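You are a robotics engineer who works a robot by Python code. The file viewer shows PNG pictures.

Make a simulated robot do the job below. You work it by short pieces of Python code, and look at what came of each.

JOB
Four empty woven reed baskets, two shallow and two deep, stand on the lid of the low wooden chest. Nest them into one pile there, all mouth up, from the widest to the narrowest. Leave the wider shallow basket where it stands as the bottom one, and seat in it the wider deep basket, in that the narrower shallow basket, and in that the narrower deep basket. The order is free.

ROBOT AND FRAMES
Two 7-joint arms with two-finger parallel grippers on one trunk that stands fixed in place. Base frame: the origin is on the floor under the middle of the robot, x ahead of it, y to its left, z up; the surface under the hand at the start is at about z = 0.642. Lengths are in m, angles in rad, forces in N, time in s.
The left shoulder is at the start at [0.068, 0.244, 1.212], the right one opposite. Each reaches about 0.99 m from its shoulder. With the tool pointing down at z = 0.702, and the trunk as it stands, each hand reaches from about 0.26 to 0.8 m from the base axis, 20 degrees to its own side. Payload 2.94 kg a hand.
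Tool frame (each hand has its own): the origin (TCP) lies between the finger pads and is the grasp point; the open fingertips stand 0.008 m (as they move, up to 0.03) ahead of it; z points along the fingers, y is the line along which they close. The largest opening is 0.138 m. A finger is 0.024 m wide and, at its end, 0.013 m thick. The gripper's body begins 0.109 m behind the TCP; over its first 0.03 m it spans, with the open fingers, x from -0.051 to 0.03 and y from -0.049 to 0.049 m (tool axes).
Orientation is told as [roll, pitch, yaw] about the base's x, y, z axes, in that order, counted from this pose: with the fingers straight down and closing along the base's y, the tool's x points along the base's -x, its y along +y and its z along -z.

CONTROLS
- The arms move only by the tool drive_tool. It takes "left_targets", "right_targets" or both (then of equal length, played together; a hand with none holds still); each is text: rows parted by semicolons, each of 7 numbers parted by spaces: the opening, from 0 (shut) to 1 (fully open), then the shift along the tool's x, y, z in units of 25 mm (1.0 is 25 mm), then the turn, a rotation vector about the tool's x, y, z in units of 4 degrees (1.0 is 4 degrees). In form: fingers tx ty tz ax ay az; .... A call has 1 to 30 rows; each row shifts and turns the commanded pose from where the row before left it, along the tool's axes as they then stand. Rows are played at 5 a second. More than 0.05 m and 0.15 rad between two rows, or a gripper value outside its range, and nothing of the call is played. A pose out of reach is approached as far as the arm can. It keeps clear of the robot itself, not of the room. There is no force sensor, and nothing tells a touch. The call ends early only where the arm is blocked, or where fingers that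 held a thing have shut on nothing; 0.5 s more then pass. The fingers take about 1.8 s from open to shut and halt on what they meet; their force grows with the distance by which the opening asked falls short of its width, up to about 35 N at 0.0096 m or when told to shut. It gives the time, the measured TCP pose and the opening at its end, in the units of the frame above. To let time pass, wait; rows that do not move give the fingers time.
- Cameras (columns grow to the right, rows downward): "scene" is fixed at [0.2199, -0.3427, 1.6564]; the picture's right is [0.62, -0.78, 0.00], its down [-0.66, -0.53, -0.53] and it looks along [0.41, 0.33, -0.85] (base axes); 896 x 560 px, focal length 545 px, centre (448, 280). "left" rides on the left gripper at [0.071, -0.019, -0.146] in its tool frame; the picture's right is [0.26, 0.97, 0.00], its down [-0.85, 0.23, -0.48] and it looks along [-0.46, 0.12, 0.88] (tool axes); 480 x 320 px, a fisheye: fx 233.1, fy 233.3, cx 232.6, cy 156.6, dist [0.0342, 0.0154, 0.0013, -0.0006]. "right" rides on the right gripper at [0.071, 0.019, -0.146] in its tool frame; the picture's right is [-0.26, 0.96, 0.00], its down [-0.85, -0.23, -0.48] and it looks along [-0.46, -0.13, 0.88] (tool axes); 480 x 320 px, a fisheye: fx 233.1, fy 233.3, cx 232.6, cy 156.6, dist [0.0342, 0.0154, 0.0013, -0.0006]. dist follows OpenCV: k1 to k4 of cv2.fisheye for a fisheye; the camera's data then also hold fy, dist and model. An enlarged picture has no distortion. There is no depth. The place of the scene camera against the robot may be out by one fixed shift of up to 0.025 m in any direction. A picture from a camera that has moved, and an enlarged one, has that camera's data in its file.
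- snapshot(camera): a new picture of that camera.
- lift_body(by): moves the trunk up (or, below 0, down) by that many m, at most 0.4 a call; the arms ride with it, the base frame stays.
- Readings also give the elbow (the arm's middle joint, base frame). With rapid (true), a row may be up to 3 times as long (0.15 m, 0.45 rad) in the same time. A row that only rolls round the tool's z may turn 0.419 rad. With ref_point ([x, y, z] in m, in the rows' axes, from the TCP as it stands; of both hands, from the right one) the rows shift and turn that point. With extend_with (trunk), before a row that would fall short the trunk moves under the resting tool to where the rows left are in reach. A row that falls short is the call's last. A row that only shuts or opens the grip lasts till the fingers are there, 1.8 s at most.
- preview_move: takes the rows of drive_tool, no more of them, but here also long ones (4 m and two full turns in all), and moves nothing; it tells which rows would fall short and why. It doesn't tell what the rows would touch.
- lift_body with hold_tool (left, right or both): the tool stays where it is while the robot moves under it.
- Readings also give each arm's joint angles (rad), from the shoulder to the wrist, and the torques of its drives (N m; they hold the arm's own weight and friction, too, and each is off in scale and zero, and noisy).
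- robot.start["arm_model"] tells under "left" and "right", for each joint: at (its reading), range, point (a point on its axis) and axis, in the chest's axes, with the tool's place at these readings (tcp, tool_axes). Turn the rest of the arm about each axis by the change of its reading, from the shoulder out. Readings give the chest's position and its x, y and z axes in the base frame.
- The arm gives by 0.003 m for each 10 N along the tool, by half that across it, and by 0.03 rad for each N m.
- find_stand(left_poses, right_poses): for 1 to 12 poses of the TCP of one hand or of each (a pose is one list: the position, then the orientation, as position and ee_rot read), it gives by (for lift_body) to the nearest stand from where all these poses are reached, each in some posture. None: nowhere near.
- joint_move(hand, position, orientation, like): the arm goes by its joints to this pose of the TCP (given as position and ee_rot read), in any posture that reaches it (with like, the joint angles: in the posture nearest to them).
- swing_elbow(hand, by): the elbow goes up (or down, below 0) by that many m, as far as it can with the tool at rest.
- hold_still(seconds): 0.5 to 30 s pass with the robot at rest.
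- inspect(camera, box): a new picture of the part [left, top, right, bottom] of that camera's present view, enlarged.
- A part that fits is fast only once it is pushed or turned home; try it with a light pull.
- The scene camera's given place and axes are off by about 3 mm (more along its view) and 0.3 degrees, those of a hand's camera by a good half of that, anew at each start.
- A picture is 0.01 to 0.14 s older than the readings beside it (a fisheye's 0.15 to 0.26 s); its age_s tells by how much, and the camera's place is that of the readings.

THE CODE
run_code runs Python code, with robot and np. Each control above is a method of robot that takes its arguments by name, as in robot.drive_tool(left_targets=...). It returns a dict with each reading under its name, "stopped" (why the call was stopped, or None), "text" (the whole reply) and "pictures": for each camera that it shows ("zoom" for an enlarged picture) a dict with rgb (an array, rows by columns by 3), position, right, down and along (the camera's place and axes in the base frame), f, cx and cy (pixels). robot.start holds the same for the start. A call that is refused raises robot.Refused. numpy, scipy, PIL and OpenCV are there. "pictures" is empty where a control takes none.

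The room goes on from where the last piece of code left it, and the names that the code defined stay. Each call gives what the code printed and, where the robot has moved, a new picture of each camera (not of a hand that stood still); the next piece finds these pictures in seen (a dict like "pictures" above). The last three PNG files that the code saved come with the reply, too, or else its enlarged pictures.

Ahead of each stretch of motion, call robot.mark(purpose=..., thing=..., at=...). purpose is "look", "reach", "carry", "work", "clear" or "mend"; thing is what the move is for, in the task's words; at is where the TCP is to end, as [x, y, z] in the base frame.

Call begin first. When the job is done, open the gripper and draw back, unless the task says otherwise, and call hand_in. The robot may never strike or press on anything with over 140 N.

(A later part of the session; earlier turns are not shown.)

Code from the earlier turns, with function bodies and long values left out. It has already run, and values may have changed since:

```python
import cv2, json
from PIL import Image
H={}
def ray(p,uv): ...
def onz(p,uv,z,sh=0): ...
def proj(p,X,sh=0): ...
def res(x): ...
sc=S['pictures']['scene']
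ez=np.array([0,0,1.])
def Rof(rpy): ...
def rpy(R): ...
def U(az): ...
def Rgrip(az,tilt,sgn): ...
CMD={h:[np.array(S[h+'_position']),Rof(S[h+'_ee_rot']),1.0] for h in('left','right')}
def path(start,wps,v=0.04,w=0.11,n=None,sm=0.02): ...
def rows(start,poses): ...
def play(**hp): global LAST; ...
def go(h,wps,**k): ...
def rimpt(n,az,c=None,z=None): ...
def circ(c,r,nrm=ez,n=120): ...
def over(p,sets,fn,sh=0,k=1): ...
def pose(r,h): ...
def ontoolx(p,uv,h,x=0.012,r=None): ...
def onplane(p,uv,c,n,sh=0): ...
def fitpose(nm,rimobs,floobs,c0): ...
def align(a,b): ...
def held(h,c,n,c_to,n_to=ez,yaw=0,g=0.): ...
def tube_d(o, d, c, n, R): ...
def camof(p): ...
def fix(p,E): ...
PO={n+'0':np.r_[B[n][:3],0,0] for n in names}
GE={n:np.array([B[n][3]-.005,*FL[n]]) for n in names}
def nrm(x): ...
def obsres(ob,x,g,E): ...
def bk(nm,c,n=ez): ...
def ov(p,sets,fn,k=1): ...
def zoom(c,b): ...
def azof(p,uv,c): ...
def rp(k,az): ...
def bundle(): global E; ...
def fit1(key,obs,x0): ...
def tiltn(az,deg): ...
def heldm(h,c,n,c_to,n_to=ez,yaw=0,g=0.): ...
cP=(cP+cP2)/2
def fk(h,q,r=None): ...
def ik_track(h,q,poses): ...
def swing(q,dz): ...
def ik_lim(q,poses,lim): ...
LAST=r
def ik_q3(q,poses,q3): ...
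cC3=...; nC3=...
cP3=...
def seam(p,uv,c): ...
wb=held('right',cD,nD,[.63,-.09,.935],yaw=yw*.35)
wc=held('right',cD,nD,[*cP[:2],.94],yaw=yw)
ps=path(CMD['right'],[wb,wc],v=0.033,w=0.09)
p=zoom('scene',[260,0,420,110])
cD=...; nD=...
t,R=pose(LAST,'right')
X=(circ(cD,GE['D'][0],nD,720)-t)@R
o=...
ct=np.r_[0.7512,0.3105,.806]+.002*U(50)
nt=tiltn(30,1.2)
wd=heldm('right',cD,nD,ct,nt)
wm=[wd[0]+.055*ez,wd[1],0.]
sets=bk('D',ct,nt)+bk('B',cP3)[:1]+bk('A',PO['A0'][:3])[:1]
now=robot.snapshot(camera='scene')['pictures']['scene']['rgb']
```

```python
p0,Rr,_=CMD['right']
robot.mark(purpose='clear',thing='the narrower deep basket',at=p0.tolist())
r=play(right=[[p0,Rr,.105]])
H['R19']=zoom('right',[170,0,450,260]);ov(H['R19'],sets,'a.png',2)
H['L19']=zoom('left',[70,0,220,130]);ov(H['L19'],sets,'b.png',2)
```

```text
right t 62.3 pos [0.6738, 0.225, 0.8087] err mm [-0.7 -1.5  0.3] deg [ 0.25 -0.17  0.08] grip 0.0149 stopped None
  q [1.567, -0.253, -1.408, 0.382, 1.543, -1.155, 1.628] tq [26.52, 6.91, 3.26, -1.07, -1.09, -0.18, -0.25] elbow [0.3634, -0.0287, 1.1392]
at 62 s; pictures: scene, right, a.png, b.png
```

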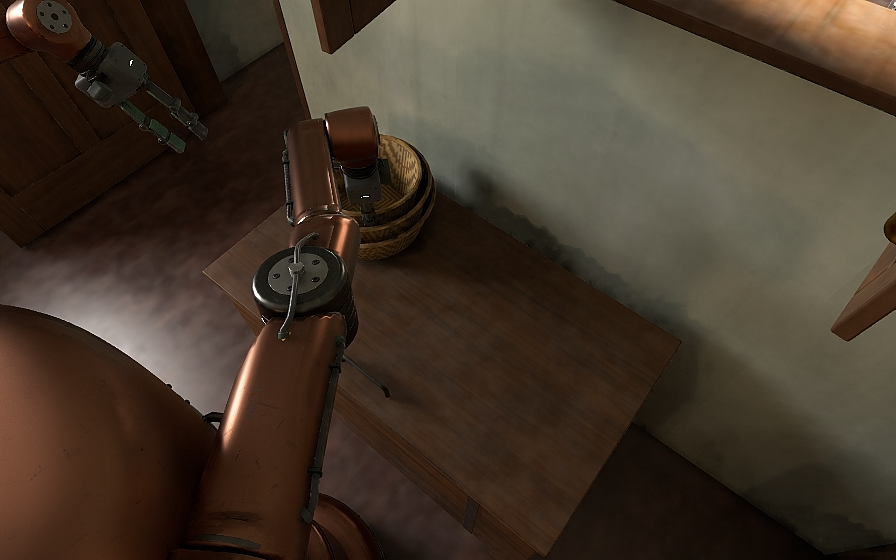

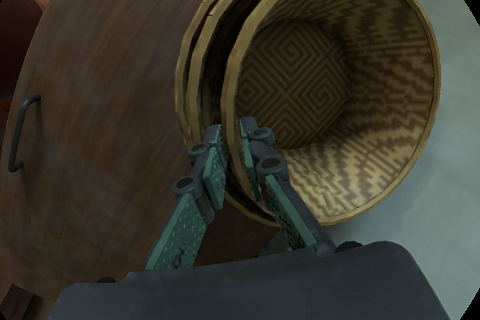

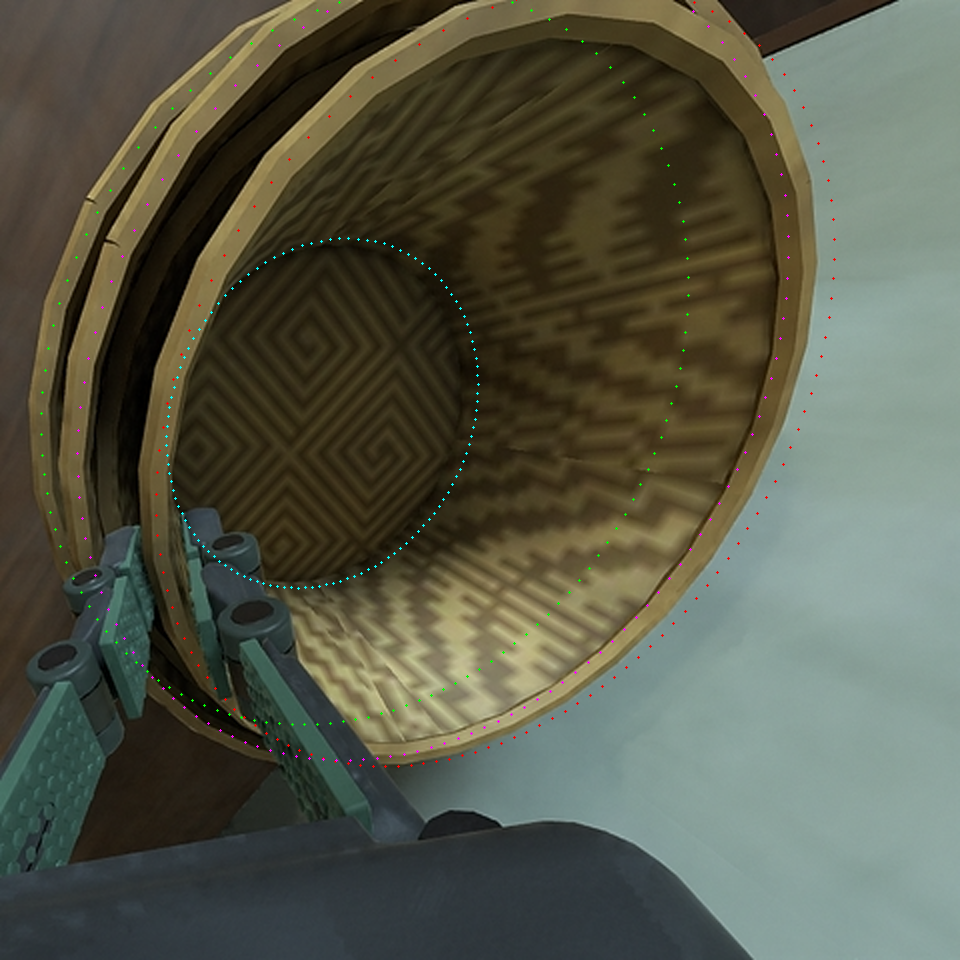

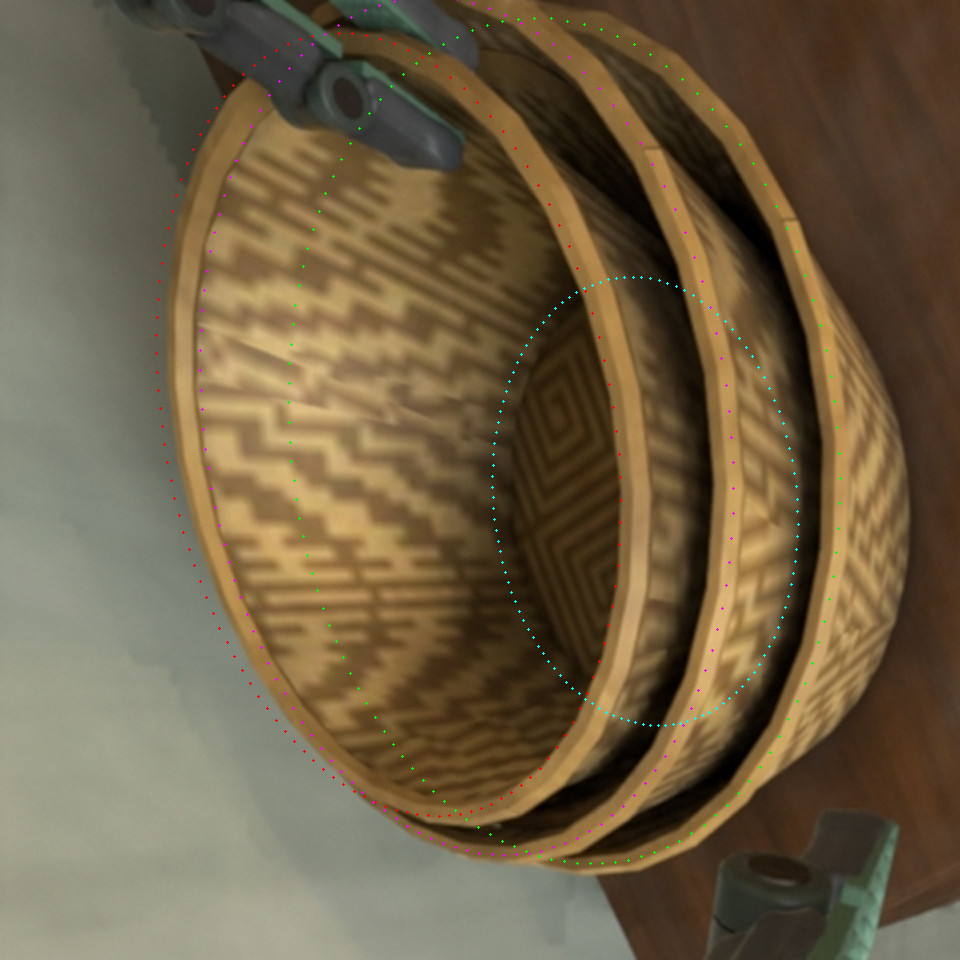

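```python
p0,Rr,g0=CMD['right']
end=np.array([0.60,-0.08,0.88])
ps=path(CMD['right'],[[p0-.018*Rr[:,2],Rr,.11],[p0-.042*Rr[:,2],Rr,.2]],v=.014,n=4)
ps+=path(ps[-1],[[p0-.06*Rr[:,2]+[-.012,-.04,0],Rr,.35],[end,Rr,1.]],v=.04,n=9)
o=ik_lim(LAST['right_joint angles'],ps,1.85);print([tuple(e.round(3).tolist()) for q,e in o[::3]])
t=robot.preview_move(right_targets=rows(CMD['right'],ps))['text'];print(t)
if t.startswith('every') and min(e[1] for q,e in o)>-0.5:
    robot.mark(purpose='clear',thing='the narrower deep basket',at=end.tolist())
    r=play(right=ps)
    H['S20']=zoom('scene',[290,120,445,265]);ov(H['S20'],[],'a.png')
    H['L20']=zoom('left',[70,0,220,130]);ov(H['L20'],[],'b.png',2)
    H['R20']=zoom('right',[280,0,450,140]);ov(H['R20'],[],'c.png',2)
```

```text
[(0.368, -0.029, 1.144), (0.402, -0.078, 1.166), (0.441, -0.207, 1.189), (0.43, -0.34, 1.205), (0.398, -0.421, 1.216)]
every row is in reach
right t 66.0 pos [0.599, -0.0795, 0.8806] err mm [-1.   0.5  0.6] deg [ 0.16 -0.01 -0.15] grip 0.1381 stopped None
  q [1.429, 0.873, -1.443, 1.909, 1.4, -1.175, 2.063] tq [24.46, 8.01, 11.98, -0.56, -1.41, 0.05, -0.21] elbow [0.3934, -0.4243, 1.2049]
at 66 s; pictures: scene, right, a.png, b.png, c.png
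```

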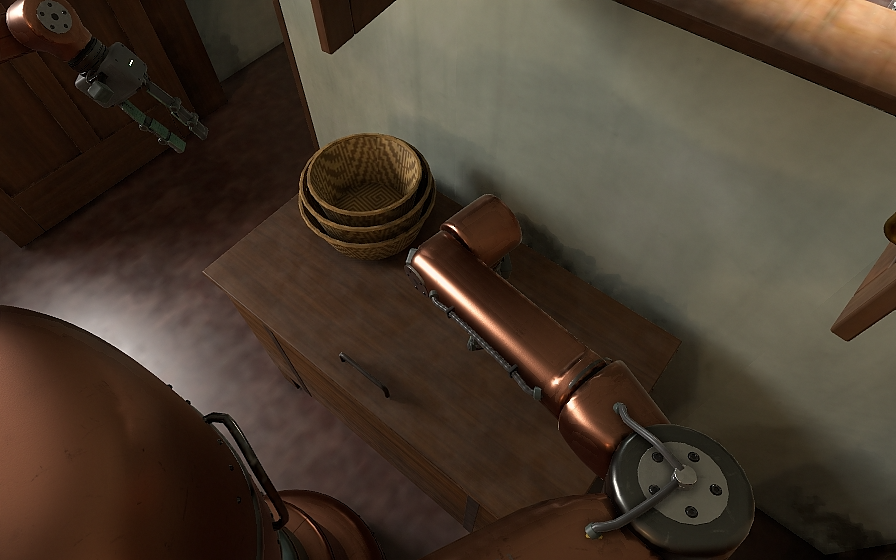

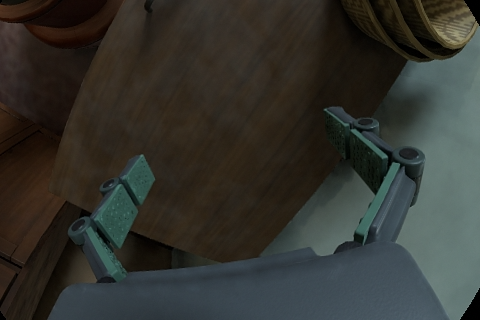

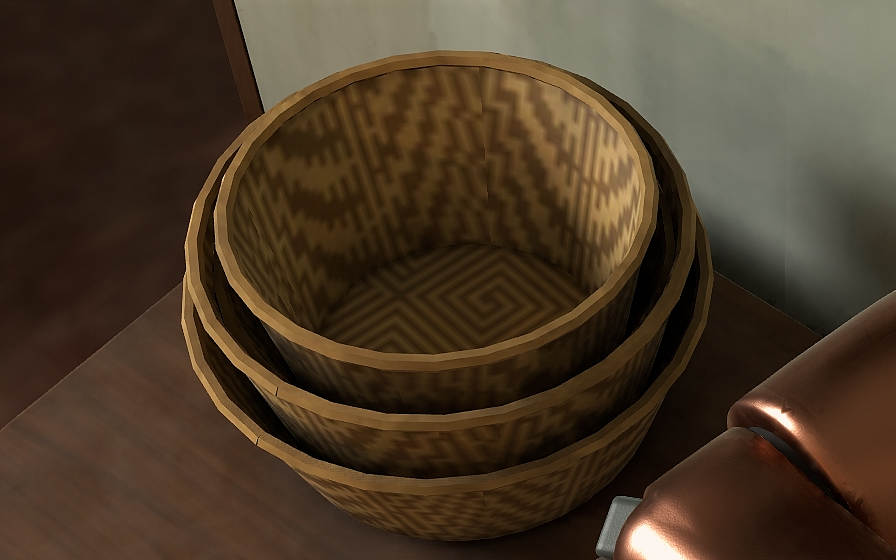

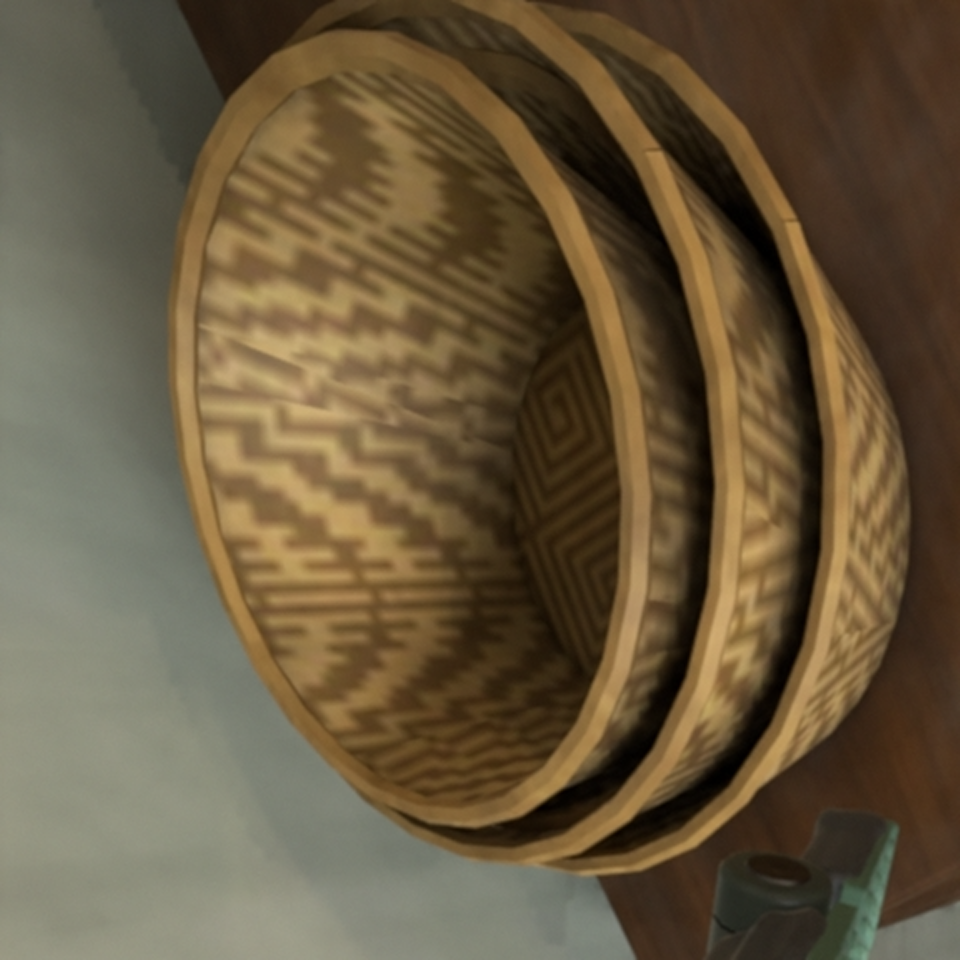

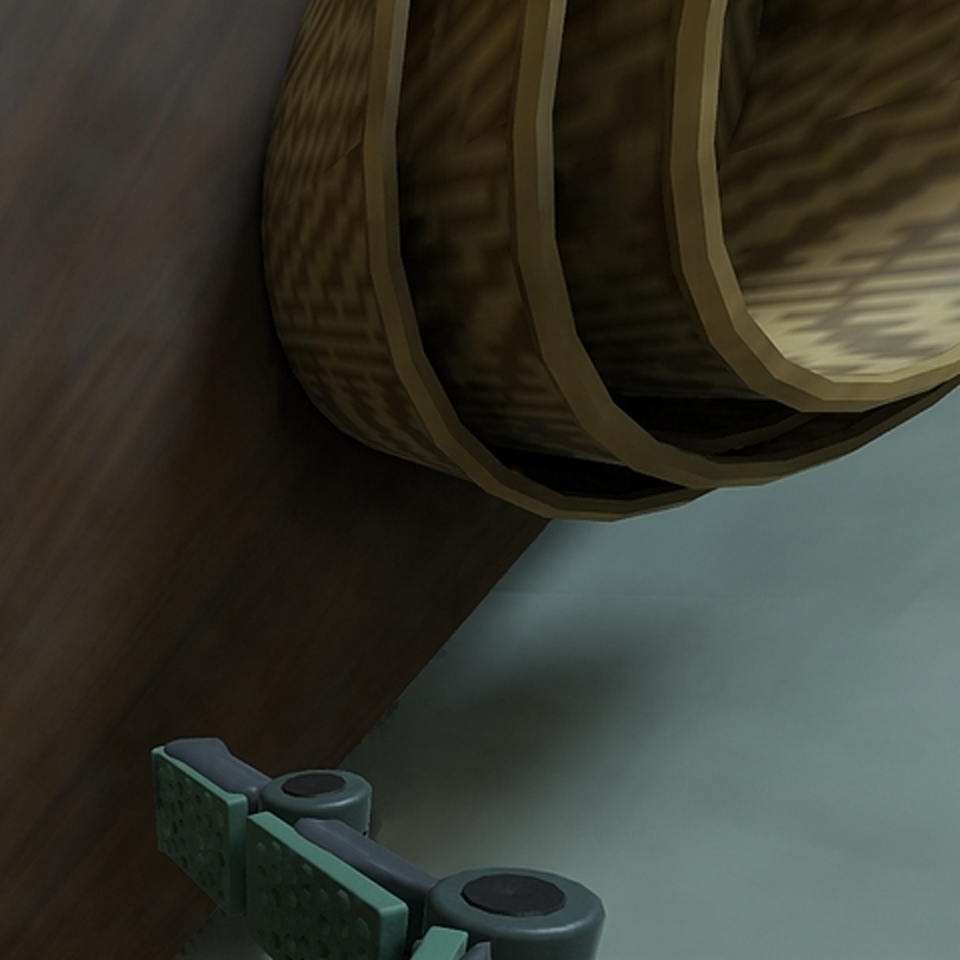

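```python
fit1('D5',[('rim',H['S20'],[(445,50),(388,56),(335,73),(283,101),(243,142),(221,188),(214,235),(225,278),(255,316),(305,347),(365,365),(430,368),(495,361),(555,338),(608,303),(643,260),(658,215),(655,168),(638,128),(605,93),(560,68),(505,54)]),
('rim',H['L20'],np.array([(330,30),(275,54),(228,102),(195,165),(174,255),(168,350),(177,460),(205,565),(248,662),(300,735),(360,793),(430,822),(485,826),(535,805),(585,760),(622,690),(645,600),(652,500),(638,390),(612,280),(570,190),(520,115),(455,57),(385,30)])/2)],[.75,.31,.797])
fit1('B6',[('rim',H['S20'],[(215,162),(192,207),(185,255),(195,305),(225,352),(272,397),(330,420),(395,431),(465,429),(540,413),(600,383),(655,335),(688,285),(697,240),(692,195)]),
('rim',H['L20'],np.array([(445,854),(520,863),(578,851),(637,812),(688,745),(723,655),(742,550),(743,440),(731,345),(705,250),(663,150),(603,65),(545,12)])/2)],cP)
fit1('A6',[('rim',H['S20'],[(181,310),(188,355),(212,400),(255,445),(310,474),(375,492),(450,494),(520,484),(590,455),(648,412),(692,360),(712,305),(712,255)]),
('rim',H['L20'],np.array([(605,12),(675,55),(742,123),(798,220),(830,320),(847,425),(847,540),(832,640),(797,730),(750,797),(695,845),(635,870),(590,874)])/2)],PO['A0'][:3])
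print(PO['A0'][:3].round(4))
```

```text
D5 [0.7535 0.3112 0.7973 0.0368 0.0201] tilt 2.4 az 29.0 rms 0.54
B6 [ 0.751   0.3092  0.7774  0.0214 -0.0141] tilt 1.5 az -33.0 rms 0.57
A6 [ 0.7488  0.3091  0.739   0.0065 -0.0115] tilt 0.8 az -61.0 rms 0.48
[0.7493 0.3095 0.7386]
at 66 s; pictures: none, as the robot has not moved
```

Request:
hand_in()

```text
Handed in.
```

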